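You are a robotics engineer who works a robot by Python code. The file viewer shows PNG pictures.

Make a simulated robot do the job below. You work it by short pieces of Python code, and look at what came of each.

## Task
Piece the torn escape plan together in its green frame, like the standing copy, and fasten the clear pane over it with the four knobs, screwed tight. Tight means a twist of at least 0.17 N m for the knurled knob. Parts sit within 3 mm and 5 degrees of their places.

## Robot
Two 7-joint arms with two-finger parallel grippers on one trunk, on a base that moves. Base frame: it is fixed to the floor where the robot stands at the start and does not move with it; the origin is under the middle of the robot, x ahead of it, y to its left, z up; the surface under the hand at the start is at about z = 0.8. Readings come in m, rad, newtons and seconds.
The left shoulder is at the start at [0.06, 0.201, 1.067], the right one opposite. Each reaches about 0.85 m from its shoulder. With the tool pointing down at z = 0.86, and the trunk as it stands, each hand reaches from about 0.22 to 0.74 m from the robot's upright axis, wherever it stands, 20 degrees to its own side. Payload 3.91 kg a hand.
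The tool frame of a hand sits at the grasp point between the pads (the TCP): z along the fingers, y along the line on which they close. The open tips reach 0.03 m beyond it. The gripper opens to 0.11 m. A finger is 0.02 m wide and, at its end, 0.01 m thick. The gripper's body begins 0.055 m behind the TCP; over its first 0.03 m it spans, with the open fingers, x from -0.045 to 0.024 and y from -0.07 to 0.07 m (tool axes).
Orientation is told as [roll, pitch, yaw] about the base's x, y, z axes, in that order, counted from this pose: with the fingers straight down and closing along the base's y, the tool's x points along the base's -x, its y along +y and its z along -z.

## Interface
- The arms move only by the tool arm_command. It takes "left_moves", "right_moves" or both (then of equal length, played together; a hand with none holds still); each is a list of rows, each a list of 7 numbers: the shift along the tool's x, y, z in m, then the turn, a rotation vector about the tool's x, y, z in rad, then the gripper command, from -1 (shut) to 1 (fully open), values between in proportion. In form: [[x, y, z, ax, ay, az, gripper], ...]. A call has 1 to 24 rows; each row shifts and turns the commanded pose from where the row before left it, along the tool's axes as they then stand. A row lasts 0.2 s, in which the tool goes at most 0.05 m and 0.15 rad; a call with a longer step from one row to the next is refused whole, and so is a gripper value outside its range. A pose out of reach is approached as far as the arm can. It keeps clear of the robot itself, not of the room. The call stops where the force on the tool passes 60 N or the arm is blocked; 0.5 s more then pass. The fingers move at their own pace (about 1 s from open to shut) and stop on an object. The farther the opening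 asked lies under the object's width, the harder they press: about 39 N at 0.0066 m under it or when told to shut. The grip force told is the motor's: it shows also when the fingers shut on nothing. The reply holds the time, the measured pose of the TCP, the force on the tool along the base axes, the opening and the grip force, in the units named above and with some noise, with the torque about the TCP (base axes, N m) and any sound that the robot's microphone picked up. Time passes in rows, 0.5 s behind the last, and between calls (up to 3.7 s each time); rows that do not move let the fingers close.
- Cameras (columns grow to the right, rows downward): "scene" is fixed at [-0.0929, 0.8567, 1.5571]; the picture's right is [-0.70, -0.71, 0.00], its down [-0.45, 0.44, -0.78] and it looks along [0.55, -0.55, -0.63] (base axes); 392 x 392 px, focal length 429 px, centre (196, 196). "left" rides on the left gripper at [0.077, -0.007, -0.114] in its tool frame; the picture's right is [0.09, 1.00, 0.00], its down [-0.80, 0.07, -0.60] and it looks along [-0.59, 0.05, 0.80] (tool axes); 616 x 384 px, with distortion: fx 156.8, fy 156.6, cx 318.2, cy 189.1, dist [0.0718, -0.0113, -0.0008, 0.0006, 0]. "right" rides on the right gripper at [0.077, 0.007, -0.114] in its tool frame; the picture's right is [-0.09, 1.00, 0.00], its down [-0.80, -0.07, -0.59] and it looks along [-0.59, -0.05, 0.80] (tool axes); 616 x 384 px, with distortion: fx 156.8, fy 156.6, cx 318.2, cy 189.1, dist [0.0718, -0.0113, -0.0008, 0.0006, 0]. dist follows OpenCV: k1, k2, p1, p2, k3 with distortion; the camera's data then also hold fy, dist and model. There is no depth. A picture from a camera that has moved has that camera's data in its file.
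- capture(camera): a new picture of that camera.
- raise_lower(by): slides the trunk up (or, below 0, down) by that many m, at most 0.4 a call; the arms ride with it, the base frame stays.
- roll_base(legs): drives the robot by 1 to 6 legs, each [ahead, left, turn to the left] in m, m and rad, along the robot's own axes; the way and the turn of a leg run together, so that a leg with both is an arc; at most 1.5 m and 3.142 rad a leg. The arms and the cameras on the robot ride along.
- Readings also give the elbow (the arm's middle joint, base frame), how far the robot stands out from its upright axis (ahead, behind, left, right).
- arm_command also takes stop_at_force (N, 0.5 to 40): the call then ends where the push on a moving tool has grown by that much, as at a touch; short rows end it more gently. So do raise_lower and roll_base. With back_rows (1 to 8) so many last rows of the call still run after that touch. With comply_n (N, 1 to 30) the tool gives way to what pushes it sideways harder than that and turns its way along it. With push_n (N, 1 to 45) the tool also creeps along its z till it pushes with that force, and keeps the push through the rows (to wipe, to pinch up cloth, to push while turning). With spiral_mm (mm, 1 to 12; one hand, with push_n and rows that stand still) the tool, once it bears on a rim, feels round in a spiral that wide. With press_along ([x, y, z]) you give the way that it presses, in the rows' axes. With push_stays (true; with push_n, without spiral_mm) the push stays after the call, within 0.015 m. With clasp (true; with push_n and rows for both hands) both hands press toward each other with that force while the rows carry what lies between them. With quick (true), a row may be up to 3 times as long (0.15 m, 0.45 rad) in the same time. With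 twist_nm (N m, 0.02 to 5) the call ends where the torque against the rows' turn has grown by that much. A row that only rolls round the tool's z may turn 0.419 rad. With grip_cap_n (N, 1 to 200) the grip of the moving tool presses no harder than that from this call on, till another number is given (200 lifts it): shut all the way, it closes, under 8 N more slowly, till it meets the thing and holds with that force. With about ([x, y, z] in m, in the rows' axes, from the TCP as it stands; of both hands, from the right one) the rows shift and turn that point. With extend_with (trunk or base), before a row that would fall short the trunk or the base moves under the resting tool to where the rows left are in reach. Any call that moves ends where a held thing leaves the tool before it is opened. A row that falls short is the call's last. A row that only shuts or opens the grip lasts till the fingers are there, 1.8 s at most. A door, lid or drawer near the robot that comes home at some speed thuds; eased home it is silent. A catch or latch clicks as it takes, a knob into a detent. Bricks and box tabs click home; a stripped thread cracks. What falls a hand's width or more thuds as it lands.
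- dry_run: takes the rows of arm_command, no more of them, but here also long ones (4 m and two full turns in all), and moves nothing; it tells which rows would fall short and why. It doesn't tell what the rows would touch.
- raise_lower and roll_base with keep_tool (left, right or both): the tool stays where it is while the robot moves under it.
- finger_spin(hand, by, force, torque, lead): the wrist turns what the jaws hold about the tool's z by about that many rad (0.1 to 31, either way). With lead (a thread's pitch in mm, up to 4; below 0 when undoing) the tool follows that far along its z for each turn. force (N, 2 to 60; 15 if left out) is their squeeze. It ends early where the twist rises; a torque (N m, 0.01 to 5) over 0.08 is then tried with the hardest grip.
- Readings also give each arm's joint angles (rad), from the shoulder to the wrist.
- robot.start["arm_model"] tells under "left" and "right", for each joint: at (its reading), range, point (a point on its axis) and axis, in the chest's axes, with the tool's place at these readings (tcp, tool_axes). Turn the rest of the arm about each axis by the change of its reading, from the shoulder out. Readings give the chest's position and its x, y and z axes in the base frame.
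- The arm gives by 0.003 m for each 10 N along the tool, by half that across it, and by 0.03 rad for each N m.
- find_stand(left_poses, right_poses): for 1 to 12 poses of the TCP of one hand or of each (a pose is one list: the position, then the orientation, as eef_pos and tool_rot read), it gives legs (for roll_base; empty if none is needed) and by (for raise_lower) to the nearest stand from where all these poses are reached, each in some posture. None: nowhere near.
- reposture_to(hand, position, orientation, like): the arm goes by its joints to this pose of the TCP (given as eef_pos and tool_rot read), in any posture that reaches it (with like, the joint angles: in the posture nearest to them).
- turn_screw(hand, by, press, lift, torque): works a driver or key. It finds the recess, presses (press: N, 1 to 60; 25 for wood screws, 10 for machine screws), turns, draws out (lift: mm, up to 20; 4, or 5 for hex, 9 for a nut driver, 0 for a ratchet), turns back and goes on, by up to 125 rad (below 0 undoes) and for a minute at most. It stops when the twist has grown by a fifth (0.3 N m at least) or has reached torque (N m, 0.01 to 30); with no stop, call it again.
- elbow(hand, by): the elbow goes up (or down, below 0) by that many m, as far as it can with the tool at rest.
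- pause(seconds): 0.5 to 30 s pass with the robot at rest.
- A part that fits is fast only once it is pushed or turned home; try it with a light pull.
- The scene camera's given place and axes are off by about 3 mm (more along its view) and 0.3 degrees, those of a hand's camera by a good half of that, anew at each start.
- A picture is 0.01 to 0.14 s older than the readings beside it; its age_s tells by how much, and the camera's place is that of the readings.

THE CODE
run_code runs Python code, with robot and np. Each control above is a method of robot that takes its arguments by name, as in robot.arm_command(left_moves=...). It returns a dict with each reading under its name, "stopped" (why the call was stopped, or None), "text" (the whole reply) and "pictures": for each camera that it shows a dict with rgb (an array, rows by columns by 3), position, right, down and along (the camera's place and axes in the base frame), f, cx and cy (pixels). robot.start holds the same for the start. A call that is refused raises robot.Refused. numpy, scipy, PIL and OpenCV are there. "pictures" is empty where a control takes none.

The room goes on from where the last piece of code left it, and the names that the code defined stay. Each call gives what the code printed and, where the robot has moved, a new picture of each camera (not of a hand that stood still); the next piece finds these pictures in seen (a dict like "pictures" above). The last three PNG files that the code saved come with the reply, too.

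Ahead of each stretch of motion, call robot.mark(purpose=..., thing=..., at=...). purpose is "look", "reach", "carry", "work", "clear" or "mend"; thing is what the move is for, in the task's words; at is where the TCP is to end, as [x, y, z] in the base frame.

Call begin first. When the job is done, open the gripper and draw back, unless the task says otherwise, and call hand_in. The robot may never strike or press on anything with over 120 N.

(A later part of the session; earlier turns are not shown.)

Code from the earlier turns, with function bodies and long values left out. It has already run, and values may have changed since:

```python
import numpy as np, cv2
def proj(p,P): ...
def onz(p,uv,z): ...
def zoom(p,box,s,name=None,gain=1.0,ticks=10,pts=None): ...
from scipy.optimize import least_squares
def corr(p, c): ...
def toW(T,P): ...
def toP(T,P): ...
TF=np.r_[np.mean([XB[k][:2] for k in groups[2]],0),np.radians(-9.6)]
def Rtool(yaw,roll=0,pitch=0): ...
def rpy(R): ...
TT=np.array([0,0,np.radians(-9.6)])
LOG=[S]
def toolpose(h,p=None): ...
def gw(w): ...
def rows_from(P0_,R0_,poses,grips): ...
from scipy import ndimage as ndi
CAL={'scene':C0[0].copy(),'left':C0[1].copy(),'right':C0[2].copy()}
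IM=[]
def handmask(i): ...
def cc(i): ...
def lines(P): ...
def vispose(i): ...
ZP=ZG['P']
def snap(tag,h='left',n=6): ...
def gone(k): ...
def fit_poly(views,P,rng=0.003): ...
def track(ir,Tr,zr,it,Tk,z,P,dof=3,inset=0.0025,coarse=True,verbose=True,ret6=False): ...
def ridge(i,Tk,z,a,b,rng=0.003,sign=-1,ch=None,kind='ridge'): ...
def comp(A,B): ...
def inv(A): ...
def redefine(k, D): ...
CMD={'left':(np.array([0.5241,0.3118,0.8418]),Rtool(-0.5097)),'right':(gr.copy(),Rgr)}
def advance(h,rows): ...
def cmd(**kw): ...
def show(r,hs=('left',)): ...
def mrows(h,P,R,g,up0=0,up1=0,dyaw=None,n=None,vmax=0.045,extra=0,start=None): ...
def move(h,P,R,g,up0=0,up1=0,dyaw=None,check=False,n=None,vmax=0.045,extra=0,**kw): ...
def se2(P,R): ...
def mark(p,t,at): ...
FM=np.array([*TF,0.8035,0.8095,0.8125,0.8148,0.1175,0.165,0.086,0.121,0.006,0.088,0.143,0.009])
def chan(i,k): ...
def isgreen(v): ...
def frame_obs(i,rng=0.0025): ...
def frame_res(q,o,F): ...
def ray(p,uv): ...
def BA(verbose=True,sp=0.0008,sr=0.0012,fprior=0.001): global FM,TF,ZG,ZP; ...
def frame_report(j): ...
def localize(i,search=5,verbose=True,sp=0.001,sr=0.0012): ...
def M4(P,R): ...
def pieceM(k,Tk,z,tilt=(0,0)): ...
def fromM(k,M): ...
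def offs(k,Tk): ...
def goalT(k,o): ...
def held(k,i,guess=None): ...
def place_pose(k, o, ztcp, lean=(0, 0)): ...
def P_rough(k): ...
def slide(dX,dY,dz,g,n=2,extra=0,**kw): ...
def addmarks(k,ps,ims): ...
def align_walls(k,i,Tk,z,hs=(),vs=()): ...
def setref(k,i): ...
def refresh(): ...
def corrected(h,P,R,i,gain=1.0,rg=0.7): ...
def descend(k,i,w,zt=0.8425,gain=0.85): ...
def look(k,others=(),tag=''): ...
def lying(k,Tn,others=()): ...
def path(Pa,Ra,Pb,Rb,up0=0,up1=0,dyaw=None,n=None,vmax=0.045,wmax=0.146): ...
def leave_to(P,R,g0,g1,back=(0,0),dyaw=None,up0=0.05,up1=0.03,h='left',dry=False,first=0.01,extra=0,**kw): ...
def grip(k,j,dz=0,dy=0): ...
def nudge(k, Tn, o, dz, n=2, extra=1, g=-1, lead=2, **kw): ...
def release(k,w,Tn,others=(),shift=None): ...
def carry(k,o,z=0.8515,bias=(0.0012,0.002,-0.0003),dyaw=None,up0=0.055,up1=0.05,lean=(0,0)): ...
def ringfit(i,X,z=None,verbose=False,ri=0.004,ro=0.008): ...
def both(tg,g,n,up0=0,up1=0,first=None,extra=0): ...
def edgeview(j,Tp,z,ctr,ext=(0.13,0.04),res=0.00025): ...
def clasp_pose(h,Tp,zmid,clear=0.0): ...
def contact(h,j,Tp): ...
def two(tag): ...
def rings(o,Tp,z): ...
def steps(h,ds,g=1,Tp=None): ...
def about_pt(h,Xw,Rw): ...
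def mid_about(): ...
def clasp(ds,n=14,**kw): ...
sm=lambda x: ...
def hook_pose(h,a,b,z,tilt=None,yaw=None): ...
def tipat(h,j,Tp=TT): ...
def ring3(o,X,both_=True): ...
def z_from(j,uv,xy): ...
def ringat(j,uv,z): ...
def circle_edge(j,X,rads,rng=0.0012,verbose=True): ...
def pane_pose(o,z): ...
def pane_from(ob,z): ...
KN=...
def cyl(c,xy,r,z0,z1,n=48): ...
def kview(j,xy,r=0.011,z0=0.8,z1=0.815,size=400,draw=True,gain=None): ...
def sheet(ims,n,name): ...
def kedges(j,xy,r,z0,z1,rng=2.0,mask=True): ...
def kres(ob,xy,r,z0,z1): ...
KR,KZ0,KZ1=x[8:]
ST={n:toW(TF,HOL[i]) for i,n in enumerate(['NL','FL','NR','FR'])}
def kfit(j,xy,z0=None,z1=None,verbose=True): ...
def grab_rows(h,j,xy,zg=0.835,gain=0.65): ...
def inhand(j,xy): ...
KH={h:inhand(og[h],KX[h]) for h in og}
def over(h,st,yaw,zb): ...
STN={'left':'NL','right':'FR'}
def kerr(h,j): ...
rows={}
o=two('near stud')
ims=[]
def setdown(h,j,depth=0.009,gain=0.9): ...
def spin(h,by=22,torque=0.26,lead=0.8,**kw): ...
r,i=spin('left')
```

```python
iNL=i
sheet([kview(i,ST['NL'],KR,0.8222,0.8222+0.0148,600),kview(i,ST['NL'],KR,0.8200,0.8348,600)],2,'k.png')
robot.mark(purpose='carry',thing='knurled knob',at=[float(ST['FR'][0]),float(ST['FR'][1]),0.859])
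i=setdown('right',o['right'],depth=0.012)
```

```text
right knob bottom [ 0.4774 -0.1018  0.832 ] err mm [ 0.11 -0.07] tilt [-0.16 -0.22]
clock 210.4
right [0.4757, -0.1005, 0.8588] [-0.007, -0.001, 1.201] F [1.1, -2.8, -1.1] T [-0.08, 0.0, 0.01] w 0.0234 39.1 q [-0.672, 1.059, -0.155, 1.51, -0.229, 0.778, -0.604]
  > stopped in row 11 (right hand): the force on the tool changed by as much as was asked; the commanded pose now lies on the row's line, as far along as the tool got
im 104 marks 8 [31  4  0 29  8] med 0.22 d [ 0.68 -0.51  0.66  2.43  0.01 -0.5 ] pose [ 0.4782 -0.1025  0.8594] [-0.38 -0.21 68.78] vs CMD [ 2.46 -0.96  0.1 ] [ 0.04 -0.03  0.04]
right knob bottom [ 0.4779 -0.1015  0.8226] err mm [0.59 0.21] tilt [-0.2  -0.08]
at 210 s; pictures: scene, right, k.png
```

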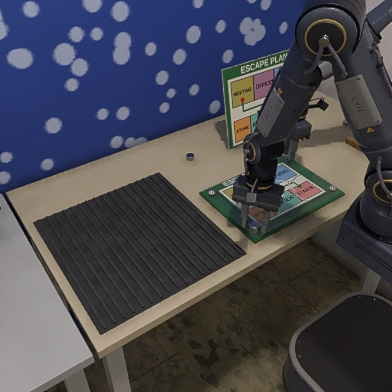

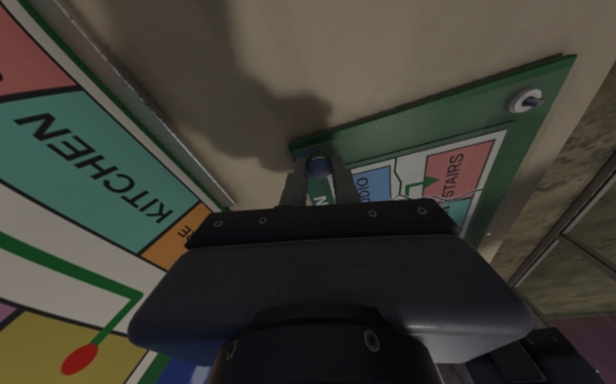

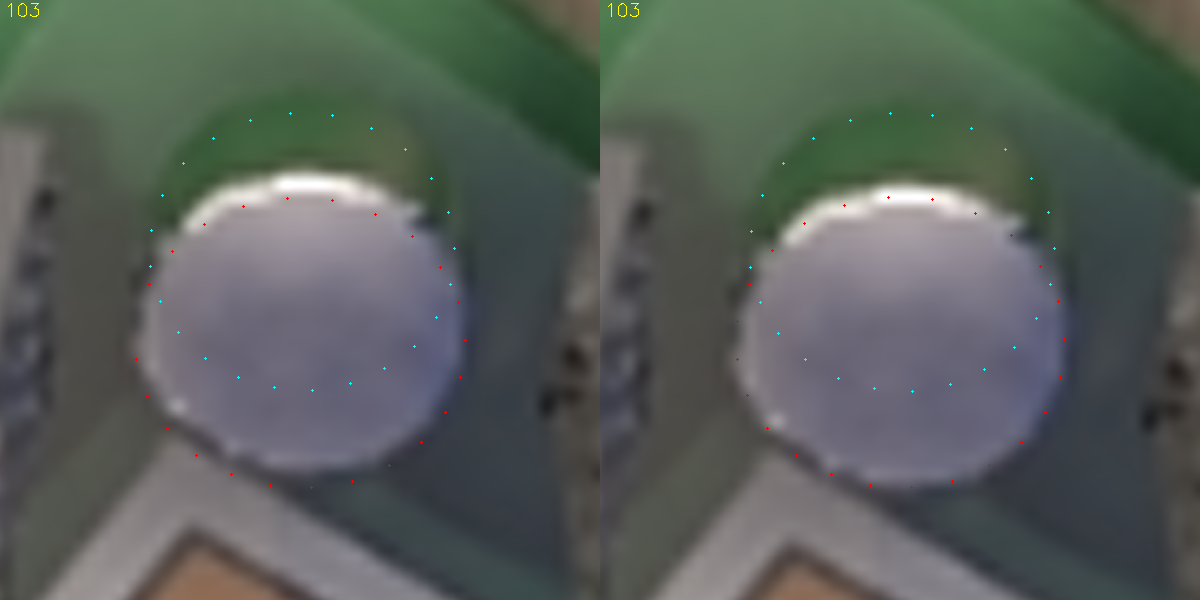

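```python
r,i=spin('right',by=25); print(r['stopped']); iFR=i
sheet([kview(i,ST['FR'],KR,0.8222,0.8222+0.0148,600),kview(i,ST['FR'],KR,0.8200,0.8348,600)],2,'k.png')
```

```text
clock 273.9
right [0.4765, -0.1025, 0.8601] [0.0, -0.01, -0.163] F [0.3, 0.3, 0.1] T [0.0, 0.0, -0.01] w 0.0375 0.0 q [-0.733, 1.066, -0.248, 1.51, -0.113, 0.77, 0.674]
  > left_mean force: [-0.3, -0.15, -0.16]
  > right_mean force: [-0.3, -0.4, -0.09]
  > fingers rolled: 23.283
  > strokes: 11
im 105 marks 14 [42  0  0  0  3] med 0.19 d [ 0.83 -0.08  3.61  0.77 -0.59  0.34] pose [ 0.4767 -0.1029  0.861 ] [ 0.1  -0.56 -9.14] vs CMD [ 0.53 -0.32  0.62] [ 0.05 -0.    0.21]
the twist at the wrist rose to the torque asked for
at 274 s; pictures: scene, right, k.png
```

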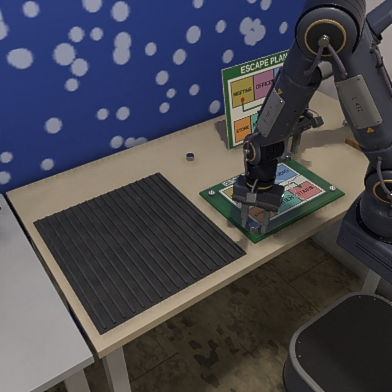

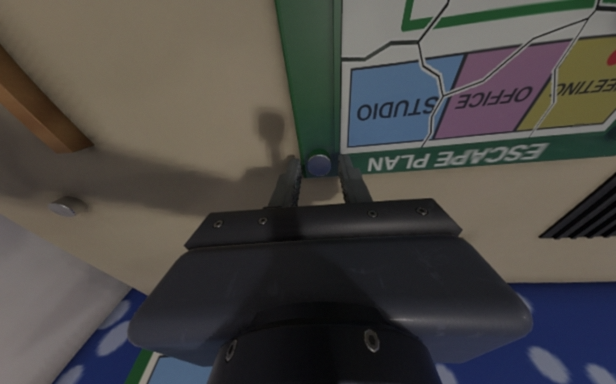

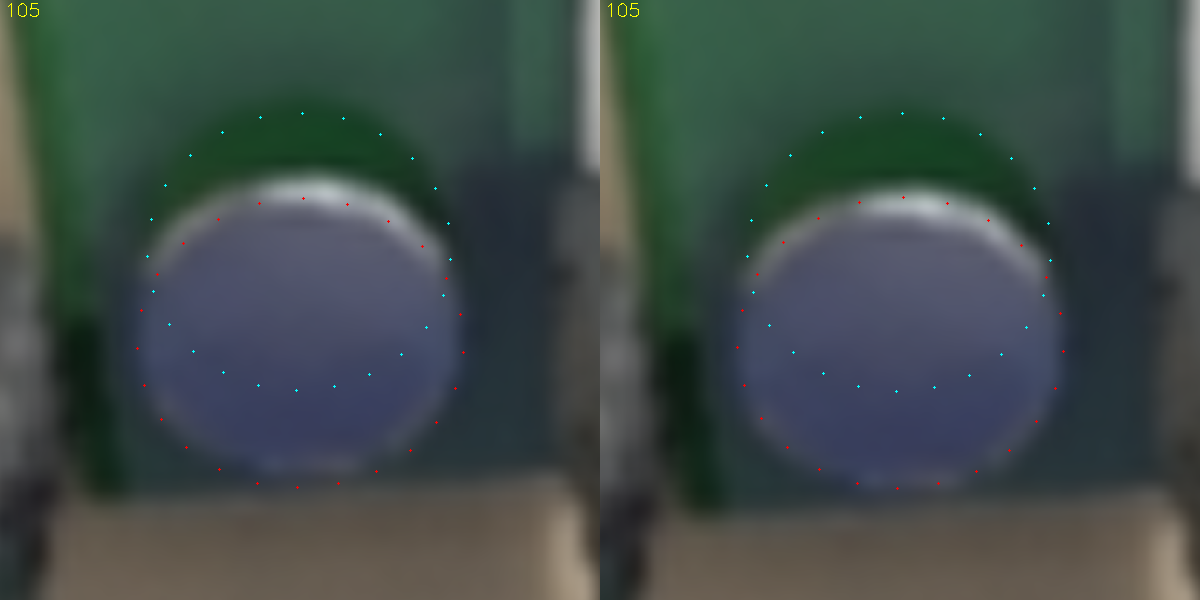

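```python
tg={'left':(np.r_[KN[2]+[0.0005,0.001],0.858],Rtool(0.1)),'right':(np.r_[KN[4],0.856],Rtool(0.3))}
rows={}
for h in tg:
    P,R=CMD[h]; P1=P+[0,0,0.012]
    rows[h+'_moves']=rows_from(P,R,[(P1,R)],[gw(0.046)])+mrows(h,*tg[h],gw(0.046),0.055,0.045,n=13,start=(P1,R),extra=1)
    print(h,[np.r_[toP(TT,p[0][:2]),p[0][2]].round(3).tolist() for p in path(P1,R,*tg[h],0.055,0.045,None,13)], np.linalg.norm(np.array(rows[h+'_moves'])[:,:3],axis=1).max(),np.linalg.norm(np.array(rows[h+'_moves'])[:,3:6],axis=1).max())
tx=robot.dry_run(**rows)['text']; print(tx[:300])
if 'every row is in reach' in tx:
    robot.mark(purpose='reach',thing='knurled knob',at=[float(KN[2][0]),float(KN[2][1]),0.834])
    r=cmd(**rows); show(r,('left','right'))
    o={h:snap('hover knob',h) for h in tg}
    try: localize(o['left'])
    except Exception as e: print(e)
    KX={'left':kfit(o['left'],KN[2]),'right':kfit(o['right'],KN[4])}; print(KN[2],KN[4])
    sheet([kview(o[h],KX[h],KR,KZ0,KZ1,600) for h in o],2,'k.png')
```

```text
left [[0.314, 0.264, 0.869], [0.324, 0.262, 0.88], [0.357, 0.257, 0.891], [0.395, 0.251, 0.897], [0.435, 0.245, 0.899], [0.475, 0.238, 0.9], [0.515, 0.232, 0.898], [0.555, 0.226, 0.895], [0.593, 0.22, 0.891], [0.631, 0.214, 0.883], [0.664, 0.208, 0.872], [0.676, 0.206, 0.862], [0.677, 0.206, 0.858]] 0.04050413581740855 0.12299273788777959
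right [[0.487, -0.022, 0.876], [0.488, -0.031, 0.887], [0.493, -0.062, 0.897], [0.498, -0.098, 0.902], [0.504, -0.136, 0.903], [0.51, -0.174, 0.903], [0.516, -0.211, 0.9], [0.521, -0.248, 0.896], [0.527, -0.284, 0.89], [0.532, -0.318, 0.882], [0.536, -0.347, 0.87], [0.538, -0.357, 0.86], [0.538, -0.358, 0.856]] 0.03810673896550989 0.04370176198320596
every row is in reach
clock 278.1
left [0.7019, 0.09, 0.8563] [0.001, 0.002, 0.1] F [0.5, 0.1, -1.2] T [-0.02, 0.02, 0.03] w 0.0455 0.0 q [0.084, 1.121, -0.157, 0.853, -0.229, 1.129, 0.208]
right [0.4717, -0.4425, 0.8548] [-0.002, -0.003, 0.299] F [0.4, -0.5, -0.3] T [0.03, -0.02, 0.02] w 0.0464 0.1 q [0.014, 0.771, -0.194, 1.614, -0.319, 0.731, -0.382]
im 106 marks 0 [0 0 0 0 0] med nan d [0. 0. 0. 0. 0. 0.] pose [0.7017 0.0898 0.8561] [-0.05  0.07  5.63] vs CMD [-0.4  -0.59 -1.9 ] [-0.06  0.07 -0.1 ]
knob in 106 31 14 med 0.09 [0.6999 0.0891 0.0119] tool mm [ 1.79 -0.47 47.67] TCP [0.7017 0.0898 0.8561] vs CMD [-0.4 -0.6 -1.9] [-0.05  0.07  5.63]
knob in 107 25 16 med 0.1 [ 0.4709 -0.4409  0.0122] tool mm [ 0.99  2.92 49.02] TCP [ 0.4726 -0.4434  0.8575] vs CMD [ 1.9 -1.   1.5] [-0.01 -0.12 17.23]
[0.70161157 0.08938544] [ 0.47072553 -0.44244406]
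at 278 s; pictures: scene, right, left, k.png
```

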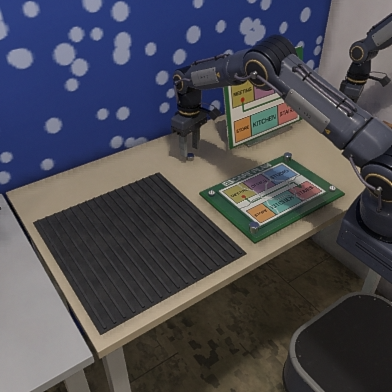

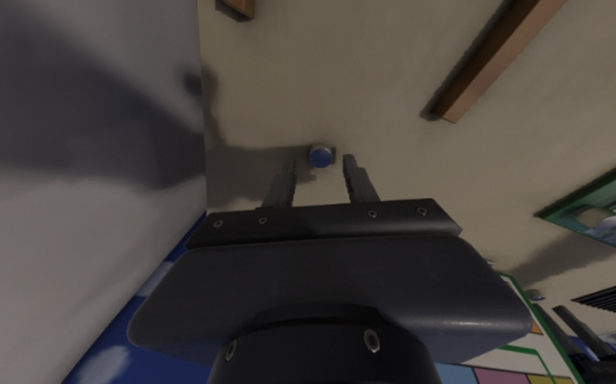

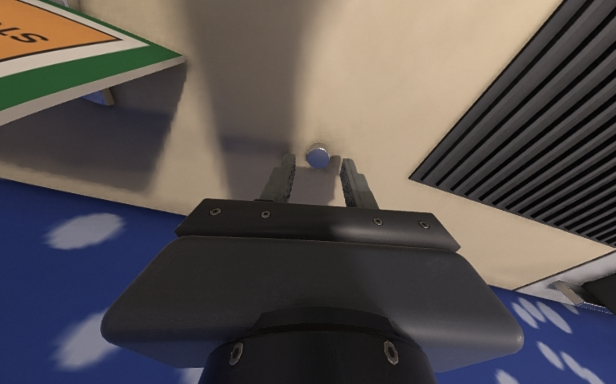

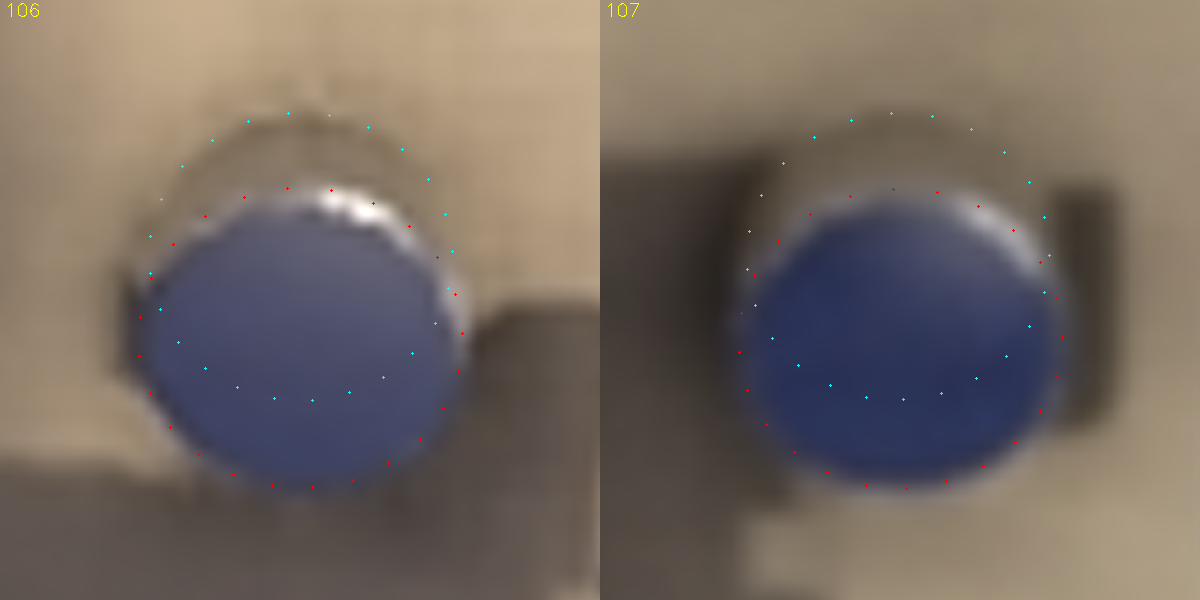

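```python
rows={'left_moves':grab_rows('left',o['left'],KX['left'],zg=0.8345,gain=0.7),'right_moves':grab_rows('right',o['right'],KX['right'],zg=0.8345,gain=0.7)}
r=cmd(**rows); show(r,('left','right'))
og={h:snap('knob gripped',h) for h in o}
KX={h:kfit(og[h],KX[h]) for h in og}
KH={h:inhand(og[h],KX[h]) for h in og}; print(KH)
sheet([kview(og[h],KX[h],KR,KZ0,KZ1,600) for h in og],2,'k.png')
```

```text
clock 280.1
left [0.7012, 0.0901, 0.8341] [0.001, 0.004, 0.1] F [0.6, -0.5, -0.2] T [0.02, -0.03, -0.01] w 0.024 39.2 q [0.096, 1.152, -0.157, 0.857, -0.229, 1.093, 0.208]
right [0.469, -0.4408, 0.8329] [0.0, -0.001, 0.299] F [-0.4, -0.4, 0.2] T [0.03, -0.03, -0.03] w 0.0239 39.1 q [0.024, 0.817, -0.199, 1.621, -0.325, 0.681, -0.374]
  > left_mean force: [-0.15, 0.26, 0.06]
  > right_mean force: [-0.02, -0.04, 0.13]
knob in 108 24 13 med 0.12 [0.7016 0.09   0.0121] tool mm [ 0.15 -0.7  26.65] TCP [0.7017 0.0907 0.8351] vs CMD [ 0.9  0.8 -0.6] [-0.02  0.16  5.69]
knob in 109 9 9 med 0.08 [ 0.4705 -0.4397  0.012 ] tool mm [-0.32  0.78 25.05] TCP [ 0.4704 -0.4406  0.8335] vs CMD [ 0.9  0.1 -0.1] [ 0.05  0.01 17.09]
{'left': (array([ 0.00012739, -0.00069824,  0.03406024]), array([ 0.00279785, -0.00035369, -0.99999602])), 'right': (array([-0.00032549,  0.00076946,  0.03245599]), array([ 0.00020055,  0.00088633, -0.99999959]))}
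at 280 s; pictures: scene, right, left, k.png
```

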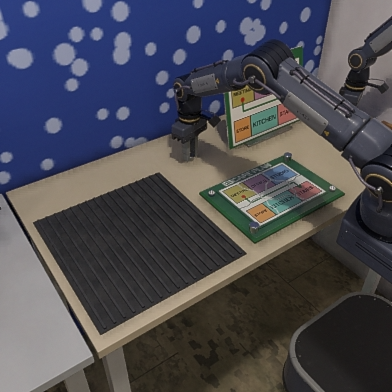

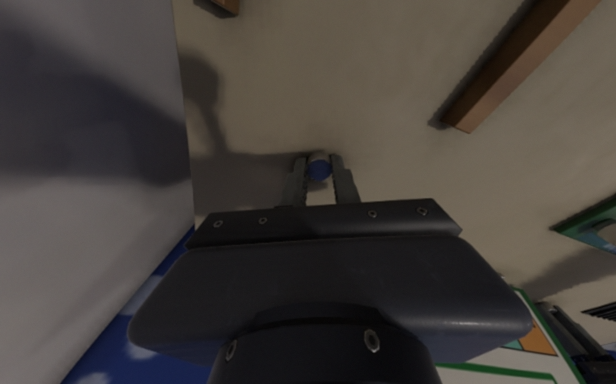

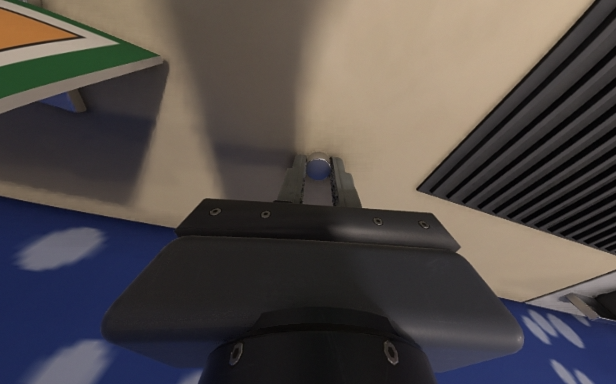

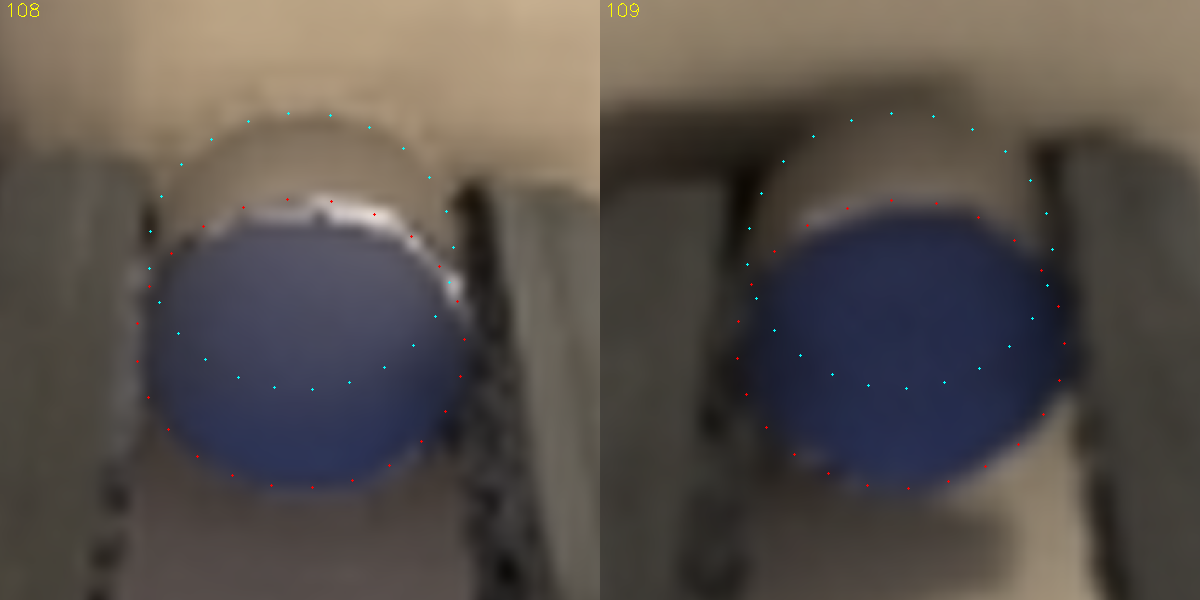

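```python
STN={'left':'FL','right':'NR'}; YW={'left':0.9,'right':1.1}
tg={h:over(h,STN[h],YW[h],0.837) for h in STN}
rows=both(tg,-1,14,0.085,0.03,extra=1)
for h in tg: print(h,[np.r_[toP(TT,p[0][:2]),p[0][2]].round(3).tolist() for p in path(*CMD[h],*tg[h],0.085,0.03,None,14)], np.linalg.norm(np.array(rows[h+'_moves'])[:,:3],axis=1).max())
tx=robot.dry_run(**rows)['text']; print(tx[:300])
if 'every row is in reach' in tx:
    robot.mark(purpose='carry',thing='knurled knob',at=[float(ST['FL'][0]),float(ST['FL'][1]),0.856])
    r=cmd(**rows); show(r,('left','right'))
    o=two('over stud')
    E={h:kerr(h,o[h]) for h in o}
    if not r['stopped'] and all(np.linalg.norm(E[h][1])<0.005 for h in o):
        rows={h+'_moves':mrows(h,CMD[h][0]+np.r_[-0.7*E[h][1],0.8328-E[h][0][2]],CMD[h][1],-1,n=3) for h in o}
        r=cmd(**rows); show(r,('left','right'))
        o=two('near stud')
        for h in o: kerr(h,o[h])
```

```text
left [[0.676, 0.206, 0.838], [0.675, 0.206, 0.846], [0.671, 0.207, 0.858], [0.662, 0.21, 0.87], [0.648, 0.215, 0.881], [0.629, 0.221, 0.889], [0.607, 0.228, 0.894], [0.583, 0.235, 0.896], [0.559, 0.243, 0.896], [0.535, 0.25, 0.894], [0.512, 0.257, 0.889], [0.494, 0.263, 0.881], [0.488, 0.265, 0.874], [0.488, 0.265, 0.871]] 0.025523147150040938
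right [[0.536, -0.356, 0.838], [0.533, -0.352, 0.85], [0.521, -0.333, 0.867], [0.503, -0.305, 0.879], [0.481, -0.274, 0.887], [0.459, -0.24, 0.891], [0.436, -0.207, 0.894], [0.414, -0.172, 0.895], [0.391, -0.138, 0.894], [0.368, -0.104, 0.892], [0.346, -0.071, 0.888], [0.324, -0.039, 0.881], [0.314, -0.023, 0.873], [0.312, -0.021, 0.869]] 0.04112710759372277
every row is in reach
clock 283.8
left [0.5247, 0.1803, 0.871] [-0.003, -0.001, 0.897] F [0.1, 0.1, -0.6] T [0.04, -0.01, 0.0] w 0.024 38.5 q [0.04, 0.644, -0.407, 1.728, -0.138, 0.684, 0.808]
right [0.3055, -0.0706, 0.8721] [0.003, 0.002, 1.107] F [-0.3, 0.6, 0.2] T [0.01, -0.02, 0.0] w 0.0234 39.3 q [-0.833, 0.867, 0.037, 2.011, -0.471, 0.586, 0.024]
im 110 marks 8 [49  0  0  0  1] med 0.18 d [ 0.05 -0.37  2.54  0.7   0.2  -0.24] pose [0.5251 0.181  0.8716] [-0.21 -0.24 51.66] vs CMD [0.16 0.7  0.49] [ 0.05 -0.31  0.1 ]
im 111 marks 1 [14 31  0 33  0] med 0.44 d [-0.69 -0.63  1.47  2.24 -1.27 -2.42] pose [ 0.3079 -0.071   0.871 ] [ 0.01  0.09 63.57] vs CMD [3.26 1.74 1.5 ] [-0.08  0.05  0.55]
left knob bottom [0.5257 0.1805 0.8375] err mm [0.34 0.74] tilt [-0.39 -0.19]
right knob bottom [ 0.3073 -0.0704  0.8385] err mm [3.23 1.69] tilt [-0.    0.09]
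clock 285.5
left [0.5261, 0.1811, 0.8668] [-0.003, -0.001, 0.897] F [0.7, -0.3, -0.2] T [0.01, 0.0, 0.01] w 0.024 38.7 q [0.045, 0.654, -0.405, 1.726, -0.136, 0.674, 0.806]
right [0.3025, -0.0734, 0.8654] [0.003, 0.002, 1.107] F [-0.7, 0.7, -0.6] T [-0.02, 0.03, 0.0] w 0.0234 39.3 q [-0.836, 0.88, 0.024, 2.028, -0.48, 0.557, 0.035]
im 112 marks 8 [48  0  0  0  0] med 0.18 d [ 0.4  -0.64  4.42  0.04  0.68  0.02] pose [0.5256 0.1812 0.8669] [-0.21 -0.15 51.65] vs CMD [0.94 1.34 0.53] [-0.02 -0.26  0.08]
im 113 marks 0 [ 9 34  0 28  1] med 0.85 d [ 0.2   0.06  2.56  1.41  3.21 -4.26] pose [ 0.3049 -0.0717  0.8602] [ 0.14  0.07 63.44] vs CMD [ 2.53  2.17 -3.52] [0.   0.16 0.42]
left knob bottom [0.5263 0.1806 0.8328] err mm [0.86 0.82] tilt [-0.34 -0.12]
right knob bottom [ 0.3043 -0.0711  0.8278] err mm [0.18 0.98] tilt [0.11 0.01]
at 285 s; pictures: scene, right, left
```

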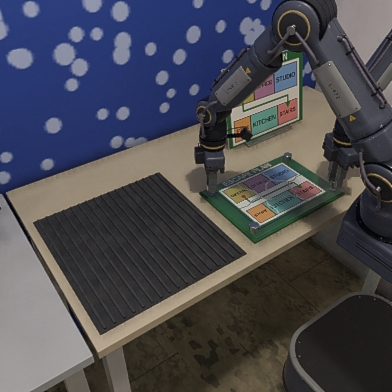

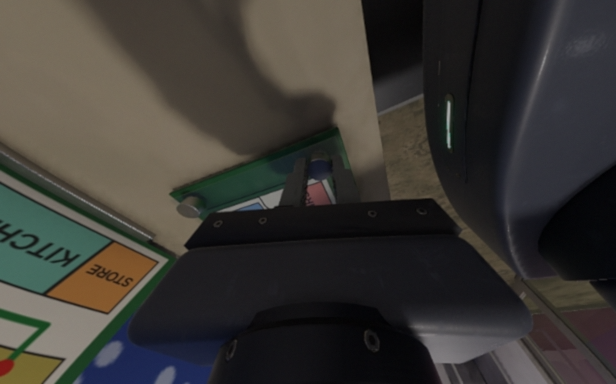

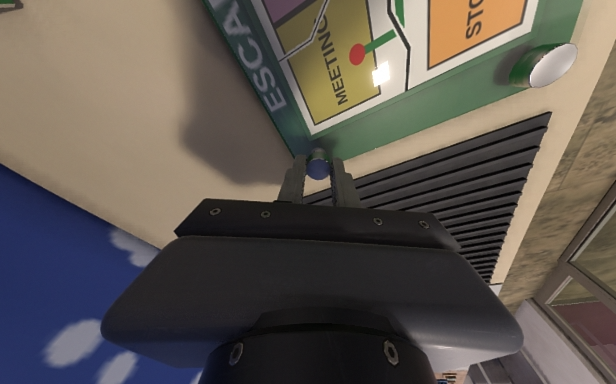

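```python
print(FM)
j=113; 
def frame_pts(c):
    out=[]
    for z in (0.8116,0.801):
        t=np.linspace(-1,1,25)
        for Q in (np.c_[t*0.1177,np.full(25,-0.165)],np.c_[np.full(25,-0.1177),t*0.165],np.c_[np.full(25,0.1177),t*0.165]): out.append(proj(c,np.c_[toW(TF,Q),np.full(25,z)]))
    out+=list(cyl(c,ST['FR'],KR,0.8195,0.8345,12))
    return np.concatenate(out)
zoom(IM[j],(160,115,370,230),7,'a.png',gain=2.6,pts=frame_pts(cc(j)))
d=IM[j].pop('d'); zoom(IM[j],(160,115,370,230),7,'b.png',gain=2.6,pts=frame_pts(cc(j))); print(vispose(j)[0],CMD['right'][0])
```

```text
[ 0.4147458   0.05386437 -0.16922315  0.80402434  0.81021208  0.81616695  0.81687636  0.11774136  0.16471477  0.08553238  0.12040863  0.00546087  0.08792225  0.14287377  0.00903244]
[ 0.30365427 -0.07507758  0.86448143] [ 0.30236509 -0.07390789  0.86375223]
at 285 s; pictures: a.png, b.png
```

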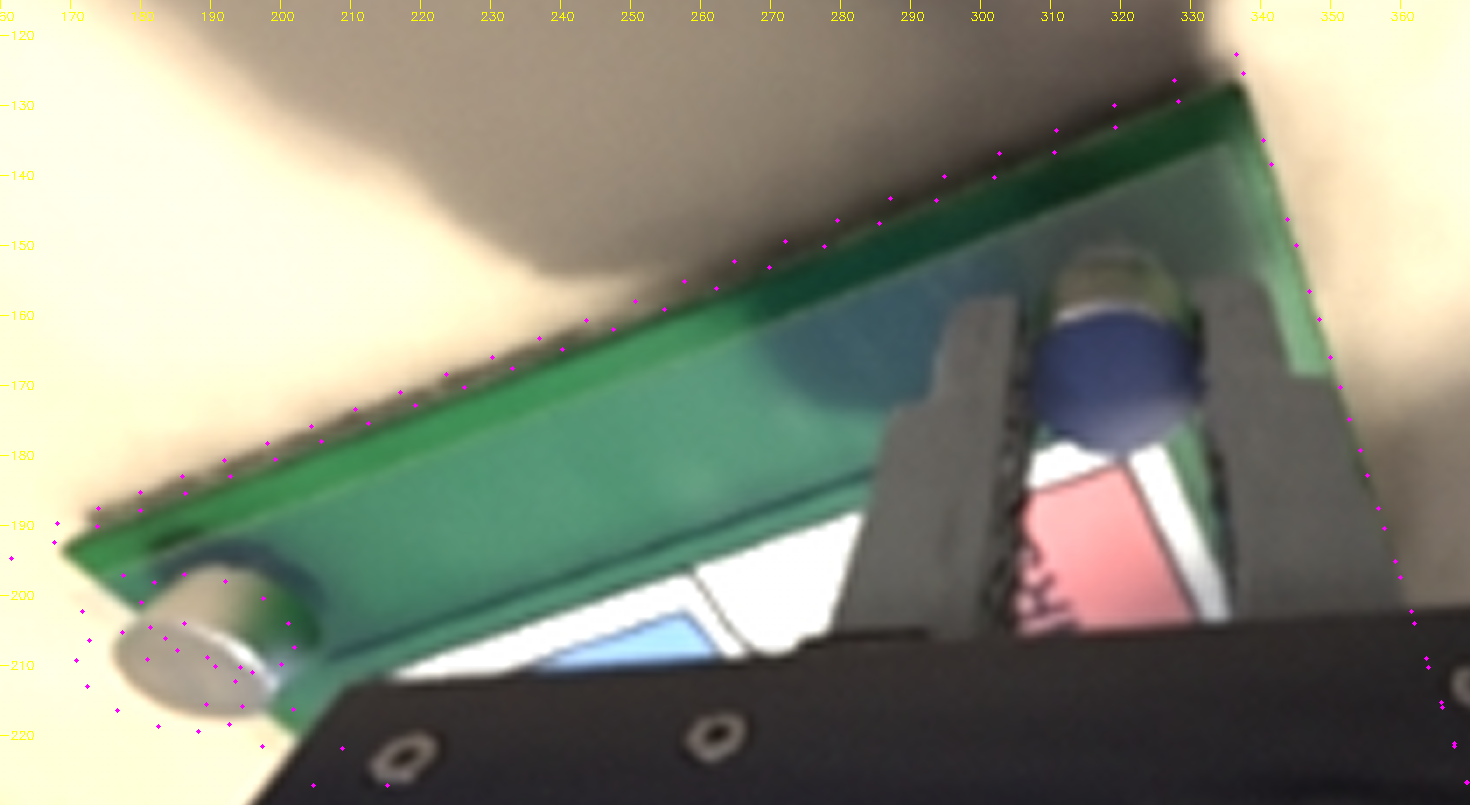

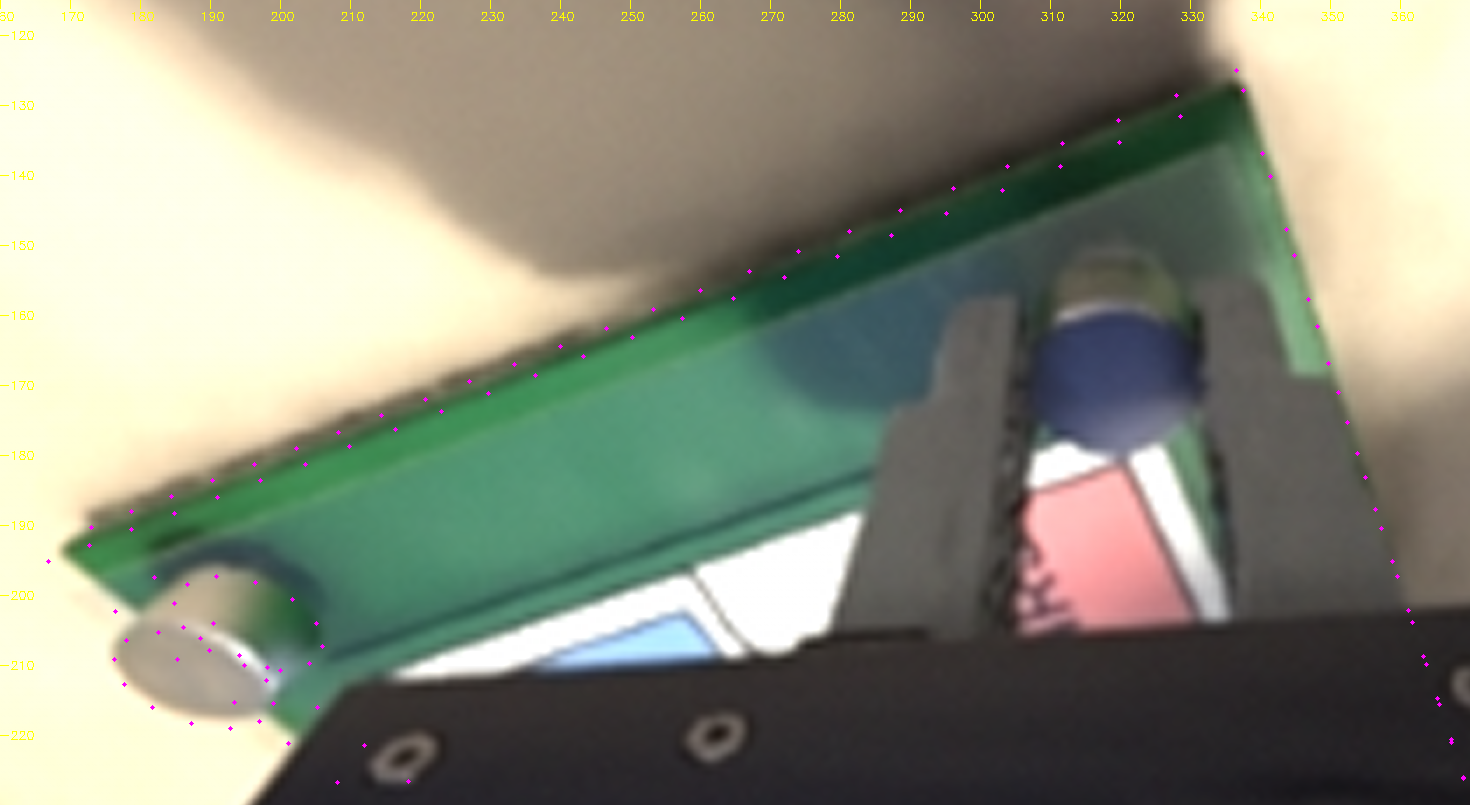

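```python
def loc_photo(j,refs,knobs=(),verbose=True):
    IM[j].pop('d',None); q=corr(IM[j],CAL[IM[j]['cam']]); d0=np.zeros(6)
    V,U=np.nonzero(~ndi.binary_dilation(handmask(j),iterations=2)); uv=np.c_[U,V].astype(float); Q=toP(TF,onz(q,uv,ZP)[:,:2])
    ok=(abs(Q[:,0])<0.088)&(abs(Q[:,1])<0.123)&(ray(q,uv)[:,2]<0); uv=uv[ok]
    sets=[]
    for rf in refs:
        u=proj(cc(rf),onz(q,uv,ZP)); k=(u.min(1)>3)&(u[:,0]<612)&(u[:,1]<380); k[k]&=~ndi.binary_dilation(handmask(rf),iterations=5)[u[k,1].astype(int),u[k,0].astype(int)]
        sets.append((rf,uv[k],IM[j]['rgb'][uv[k,1].astype(int),uv[k,0].astype(int)],cc(rf)))
    for it in range(4):
        frame_obs(j,0.002 if it<2 else 0.001); fo=IM[j]['fo']; fo=fo[np.isin(fo[:,0],(0,2,3))]
        ko=[(n,[e for e in kedges(j,ST[n],KR,0.8195,0.8344,2) if e[1]]) for n in knobs]
        def f(d):
            IM[j]['d']=d; c=cc(j); out=[]
            for rf,uu,val,cr in sets:
                u=proj(cr,onz(c,uu,ZP))
                for k in range(3):
                    s=ndi.map_coordinates(chan(rf,k),[u[:,1],u[:,0]],order=3,prefilter=False); x=(uu[:,0]-uu[:,0].mean())/100
                    A=np.c_[s,s*x,np.ones(len(s)),x]; out.append((A@np.linalg.lstsq(A,val[:,k],rcond=None)[0]-val[:,k])/25)
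            out.append(frame_res(c,fo,FM))
            for n,ob in ko: out.append(kres(ob,ST[n],KR,0.8195,0.8344)/0.6)
            return np.concatenate(out)
        s=least_squares(lambda d:np.r_[f(d),d/np.r_[[0.0012]*3,[0.002]*3]],d0,x_scale=0.001,loss='soft_l1',diff_step=None); d0=s.x; IM[j]['d']=d0
    P,R=vispose(j)
    if verbose: print('im',j,[len(a[1]) for a in sets],len(fo),'d',(d0*1000).round(2),'pose',P.round(4),np.degrees(rpy(R)).round(2),'med',np.median(abs(s.fun)).round(2))
for refs,kn in (((104,),()),((93,),()),((104,93),('FR',))):
    for j in (111,113): loc_photo(j,refs,kn); kerr('right',j)
zoom(IM[113],(160,115,370,230),7,'a.png',gain=2.6,pts=frame_pts(cc(113)));
```

```text
im 111 [980] 47 d [-0.25 -0.4   0.98  2.06 -1.71 -1.76] pose [ 0.3077 -0.0714  0.8716] [ 0.03  0.07 63.54] med 0.39
right knob bottom [ 0.3071 -0.0708  0.8392] err mm [3.05 1.29] tilt [0.01 0.06]
im 113 [596] 40 d [ 0.04 -0.89  7.38  0.81 -0.44  0.72] pose [ 0.3041 -0.0752  0.8652] [ 0.09  0.05 63.72] med 0.24
right knob bottom [ 0.3035 -0.0746  0.8328] err mm [-0.61 -2.5 ] tilt [0.05 0.02]
im 111 [1019] 47 d [-0.01 -0.26  5.39  2.3  -2.72 -1.36] pose [ 0.3076 -0.0722  0.8721] [ 0.04  0.06 63.8 ] med 0.44
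right knob bottom [ 0.3071 -0.0716  0.8396] err mm [2.98 0.49] tilt [0.02 0.05]
im 113 [596] 40 d [ 0.12 -0.62  7.85  0.83 -0.79  1.25] pose [ 0.304  -0.0755  0.8658] [ 0.1   0.05 63.74] med 0.28
right knob bottom [ 0.3034 -0.0749  0.8333] err mm [-0.66 -2.82] tilt [0.07 0.02]
im 111 [980, 1019] 47 d [ 0.23  0.07  5.17  2.45 -2.53 -1.64] pose [ 0.3078 -0.072   0.8718] [ 0.07  0.06 63.78] med 0.42
right knob bottom [ 0.3072 -0.0714  0.8393] err mm [3.09 0.72] tilt [0.04 0.04]
im 113 [596, 596] 40 d [ 0.7   0.01  9.13  1.12 -0.83  0.86] pose [ 0.3042 -0.0755  0.8654] [ 0.15  0.04 63.82] med 0.25
right knob bottom [ 0.3035 -0.0748  0.8329] err mm [-0.55 -2.72] tilt [ 0.1  -0.02]
at 285 s; pictures: a.png
```

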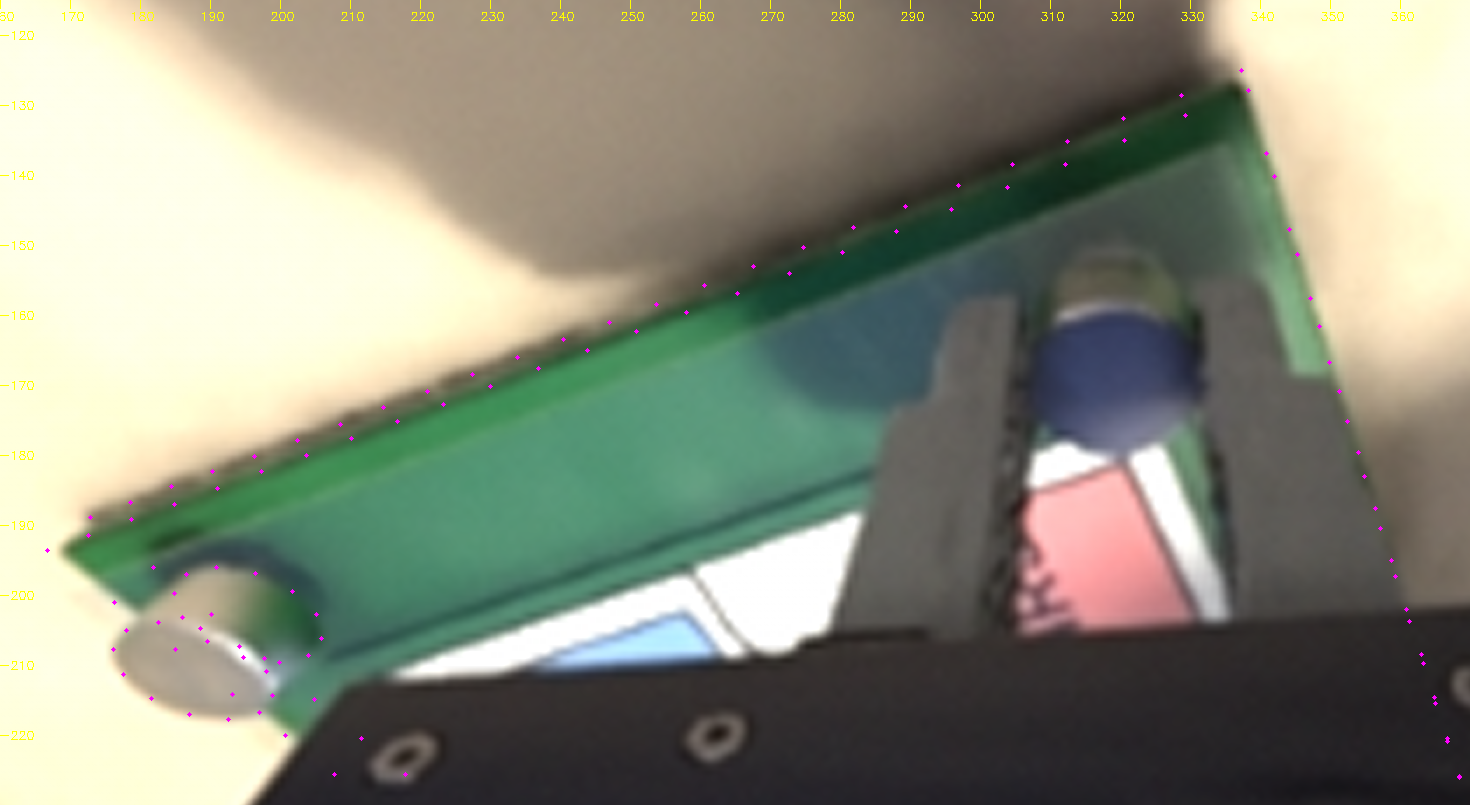

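```python
robot.mark(purpose='carry',thing='knurled knob',at=[float(ST['NR'][0]),float(ST['NR'][1]),0.855])
def setdown2(h,j,gain=0.9,zend=0.8205):
    B,e=kerr(h,j); P,R=CMD[h]; P1=P+np.r_[-gain*e,-0.0004]; n=int((B[2]-zend)/0.001)
    ps=[(P1,R)]+[(P1-[0,0,0.0005+0.001*i],R) for i in range(n)]
    r=cmd(**{h+'_moves':rows_from(P,R,ps,[-1]*len(ps))},stop_at_force=3.5); show(r,(h,))
    return snap('on stud',h)
i=setdown2('right',113,gain=0.85); loc_photo(i,(104,93),('FR',)); kerr('right',i); iR=i
robot.mark(purpose='carry',thing='knurled knob',at=[float(ST['FL'][0]),float(ST['FL'][1]),0.856])
j=snap('near stud','left'); localize(j)
i=setdown2('left',j); localize(i); kerr('left',i); iL=i
```

```text
right knob bottom [ 0.3035 -0.0748  0.8329] err mm [-0.55 -2.72] tilt [ 0.1  -0.02]
clock 288.0
right [0.3023, -0.0713, 0.8546] [0.003, 0.004, 1.107] F [-0.6, -0.1, -1.1] T [0.01, 0.0, -0.03] w 0.0234 38.5 q [-0.84, 0.911, 0.016, 2.021, -0.489, 0.532, 0.042]
  > stopped in row 10 (right hand): the force on the tool changed by as much as was asked; the commanded pose now lies on the row's line, as far along as the tool got
im 114 [453, 453] 33 d [ 0.29 -0.37  7.09  2.42 -0.02 -0.27] pose [ 0.305  -0.0735  0.8555] [ 0.24  0.1  63.7 ] med 0.16
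right knob bottom [ 0.3043 -0.0728  0.823 ] err mm [ 0.21 -0.74] tilt [ 0.21 -0.  ]
im 115 marks 8 [47  0  0  0  0] med 0.16 d [ 0.41 -0.62  5.23  0.1   0.64  0.08] pose [0.5256 0.1812 0.867 ] [-0.22 -0.15 51.69] vs CMD [0.87 1.34 0.59] [-0.02 -0.26  0.13]
left knob bottom [0.5262 0.1806 0.8329] err mm [0.78 0.81] tilt [-0.35 -0.12]
clock 290.0
left [0.5259, 0.1805, 0.8623] [-0.001, -0.001, 0.897] F [-1.1, -0.7, 0.1] T [0.02, 0.04, -0.01] w 0.024 39.0 q [0.051, 0.665, -0.401, 1.724, -0.134, 0.667, 0.803]
  > stopped in row 7 (left hand): the force on the tool changed by as much as was asked; the commanded pose now lies on the row's line, as far along as the tool got
im 116 marks 8 [45  0  0  0  0] med 0.22 d [ 0.35  0.09  4.93 -0.83  0.52  0.29] pose [0.5259 0.1816 0.863 ] [-0.21 -0.16 51.69] vs CMD [-0.57  0.92  0.5 ] [0.02 0.01 0.28]
left knob bottom [0.5266 0.181  0.8289] err mm [1.15 1.22] tilt [-0.34 -0.13]
at 290 s; pictures: scene, right, left
```

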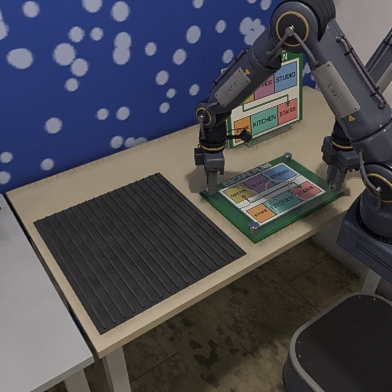

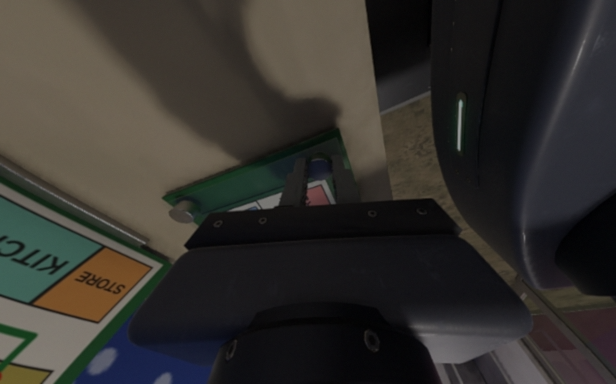

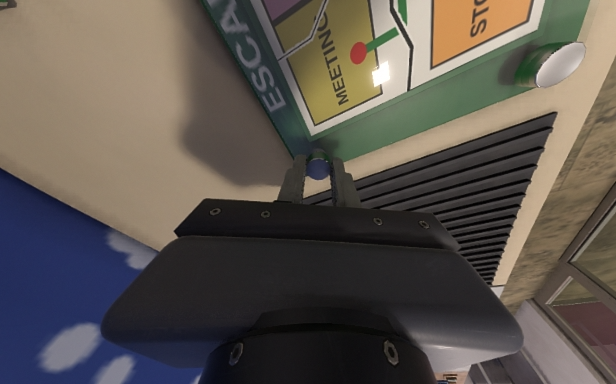

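```python
B,e=kerr('left',iL); P,R=CMD['left']; P1=P+np.r_[-1.15*e,0.0002]
ps=[(P1,R),(P1,R)]+[(P1-[0,0,0.001*(k+1)],R) for k in range(9)]
r=cmd(left_moves=rows_from(P,R,ps,[-1]*len(ps)),stop_at_force=3.5); show(r)
iL=snap('on stud','left'); localize(iL); kerr('left',iL);
```

```text
left knob bottom [0.5266 0.181  0.8289] err mm [1.15 1.22] tilt [-0.34 -0.13]
clock 292.3
left [0.5246, 0.1798, 0.8572] [-0.003, -0.003, 0.897] F [1.7, 1.9, -1.1] T [0.06, -0.05, 0.02] w 0.024 39.0 q [0.047, 0.672, -0.405, 1.733, -0.134, 0.649, 0.81]
  > stopped in row 9 (left hand): the force on the tool changed by as much as was asked; the commanded pose now lies on the row's line, as far along as the tool got
im 117 marks 9 [44  0  0  0  0] med 0.19 d [ 0.34  0.25  5.02  0.93 -0.02  0.03] pose [0.5249 0.1795 0.8583] [-0.2  -0.34 51.7 ] vs CMD [ 0.44 -0.02  0.55] [0.02 0.01 0.29]
left knob bottom [0.5256 0.1791 0.8242] err mm [ 0.19 -0.73] tilt [-0.46 -0.28]
at 292 s; pictures: scene, left
```

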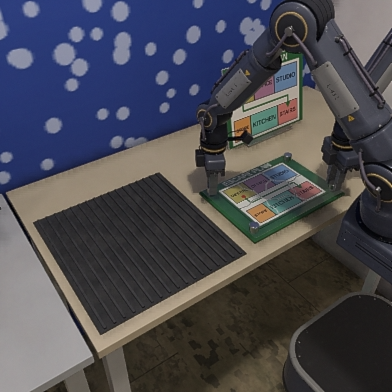

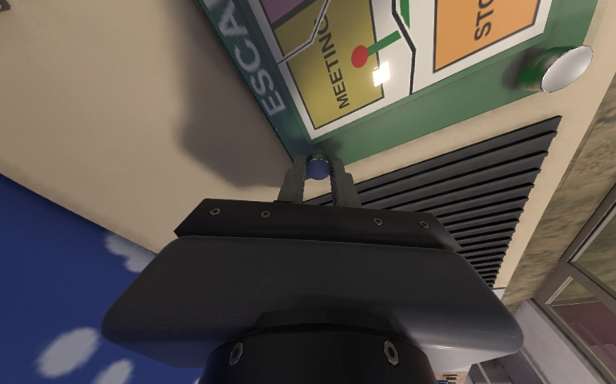

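```python
r,i=spin('left',by=28); print(r['stopped']); iFL=i
sheet([kview(i,ST['FL'],KR,0.8222,0.8222+0.0148,600),kview(i,ST['FL'],KR,0.8195,0.8343,600)],2,'k.png')
```

```text
clock 356.9
left [0.5257, 0.1797, 0.8555] [-0.004, -0.001, 0.288] F [-0.2, -0.1, 0.9] T [-0.02, -0.02, 0.02] w 0.0381 0.1 q [0.086, 0.675, -0.36, 1.723, -0.169, 0.654, 0.225]
  > left_mean force: [-0.85, 0.38, 0.07]
  > right_mean force: [-0.98, -0.23, -1.65]
  > fingers rolled: 23.649
  > strokes: 11
im 118 marks 11 [29  0  0  0  4] med 0.18 d [ 1.11  0.08  4.05  0.45  0.47 -0.76] pose [0.5263 0.18   0.8553] [-0.23 -0.04 16.75] vs CMD [ 0.45  0.62 -0.48] [0.06 0.   0.23]
the twist at the wrist rose to the torque asked for
at 357 s; pictures: scene, left, k.png
```

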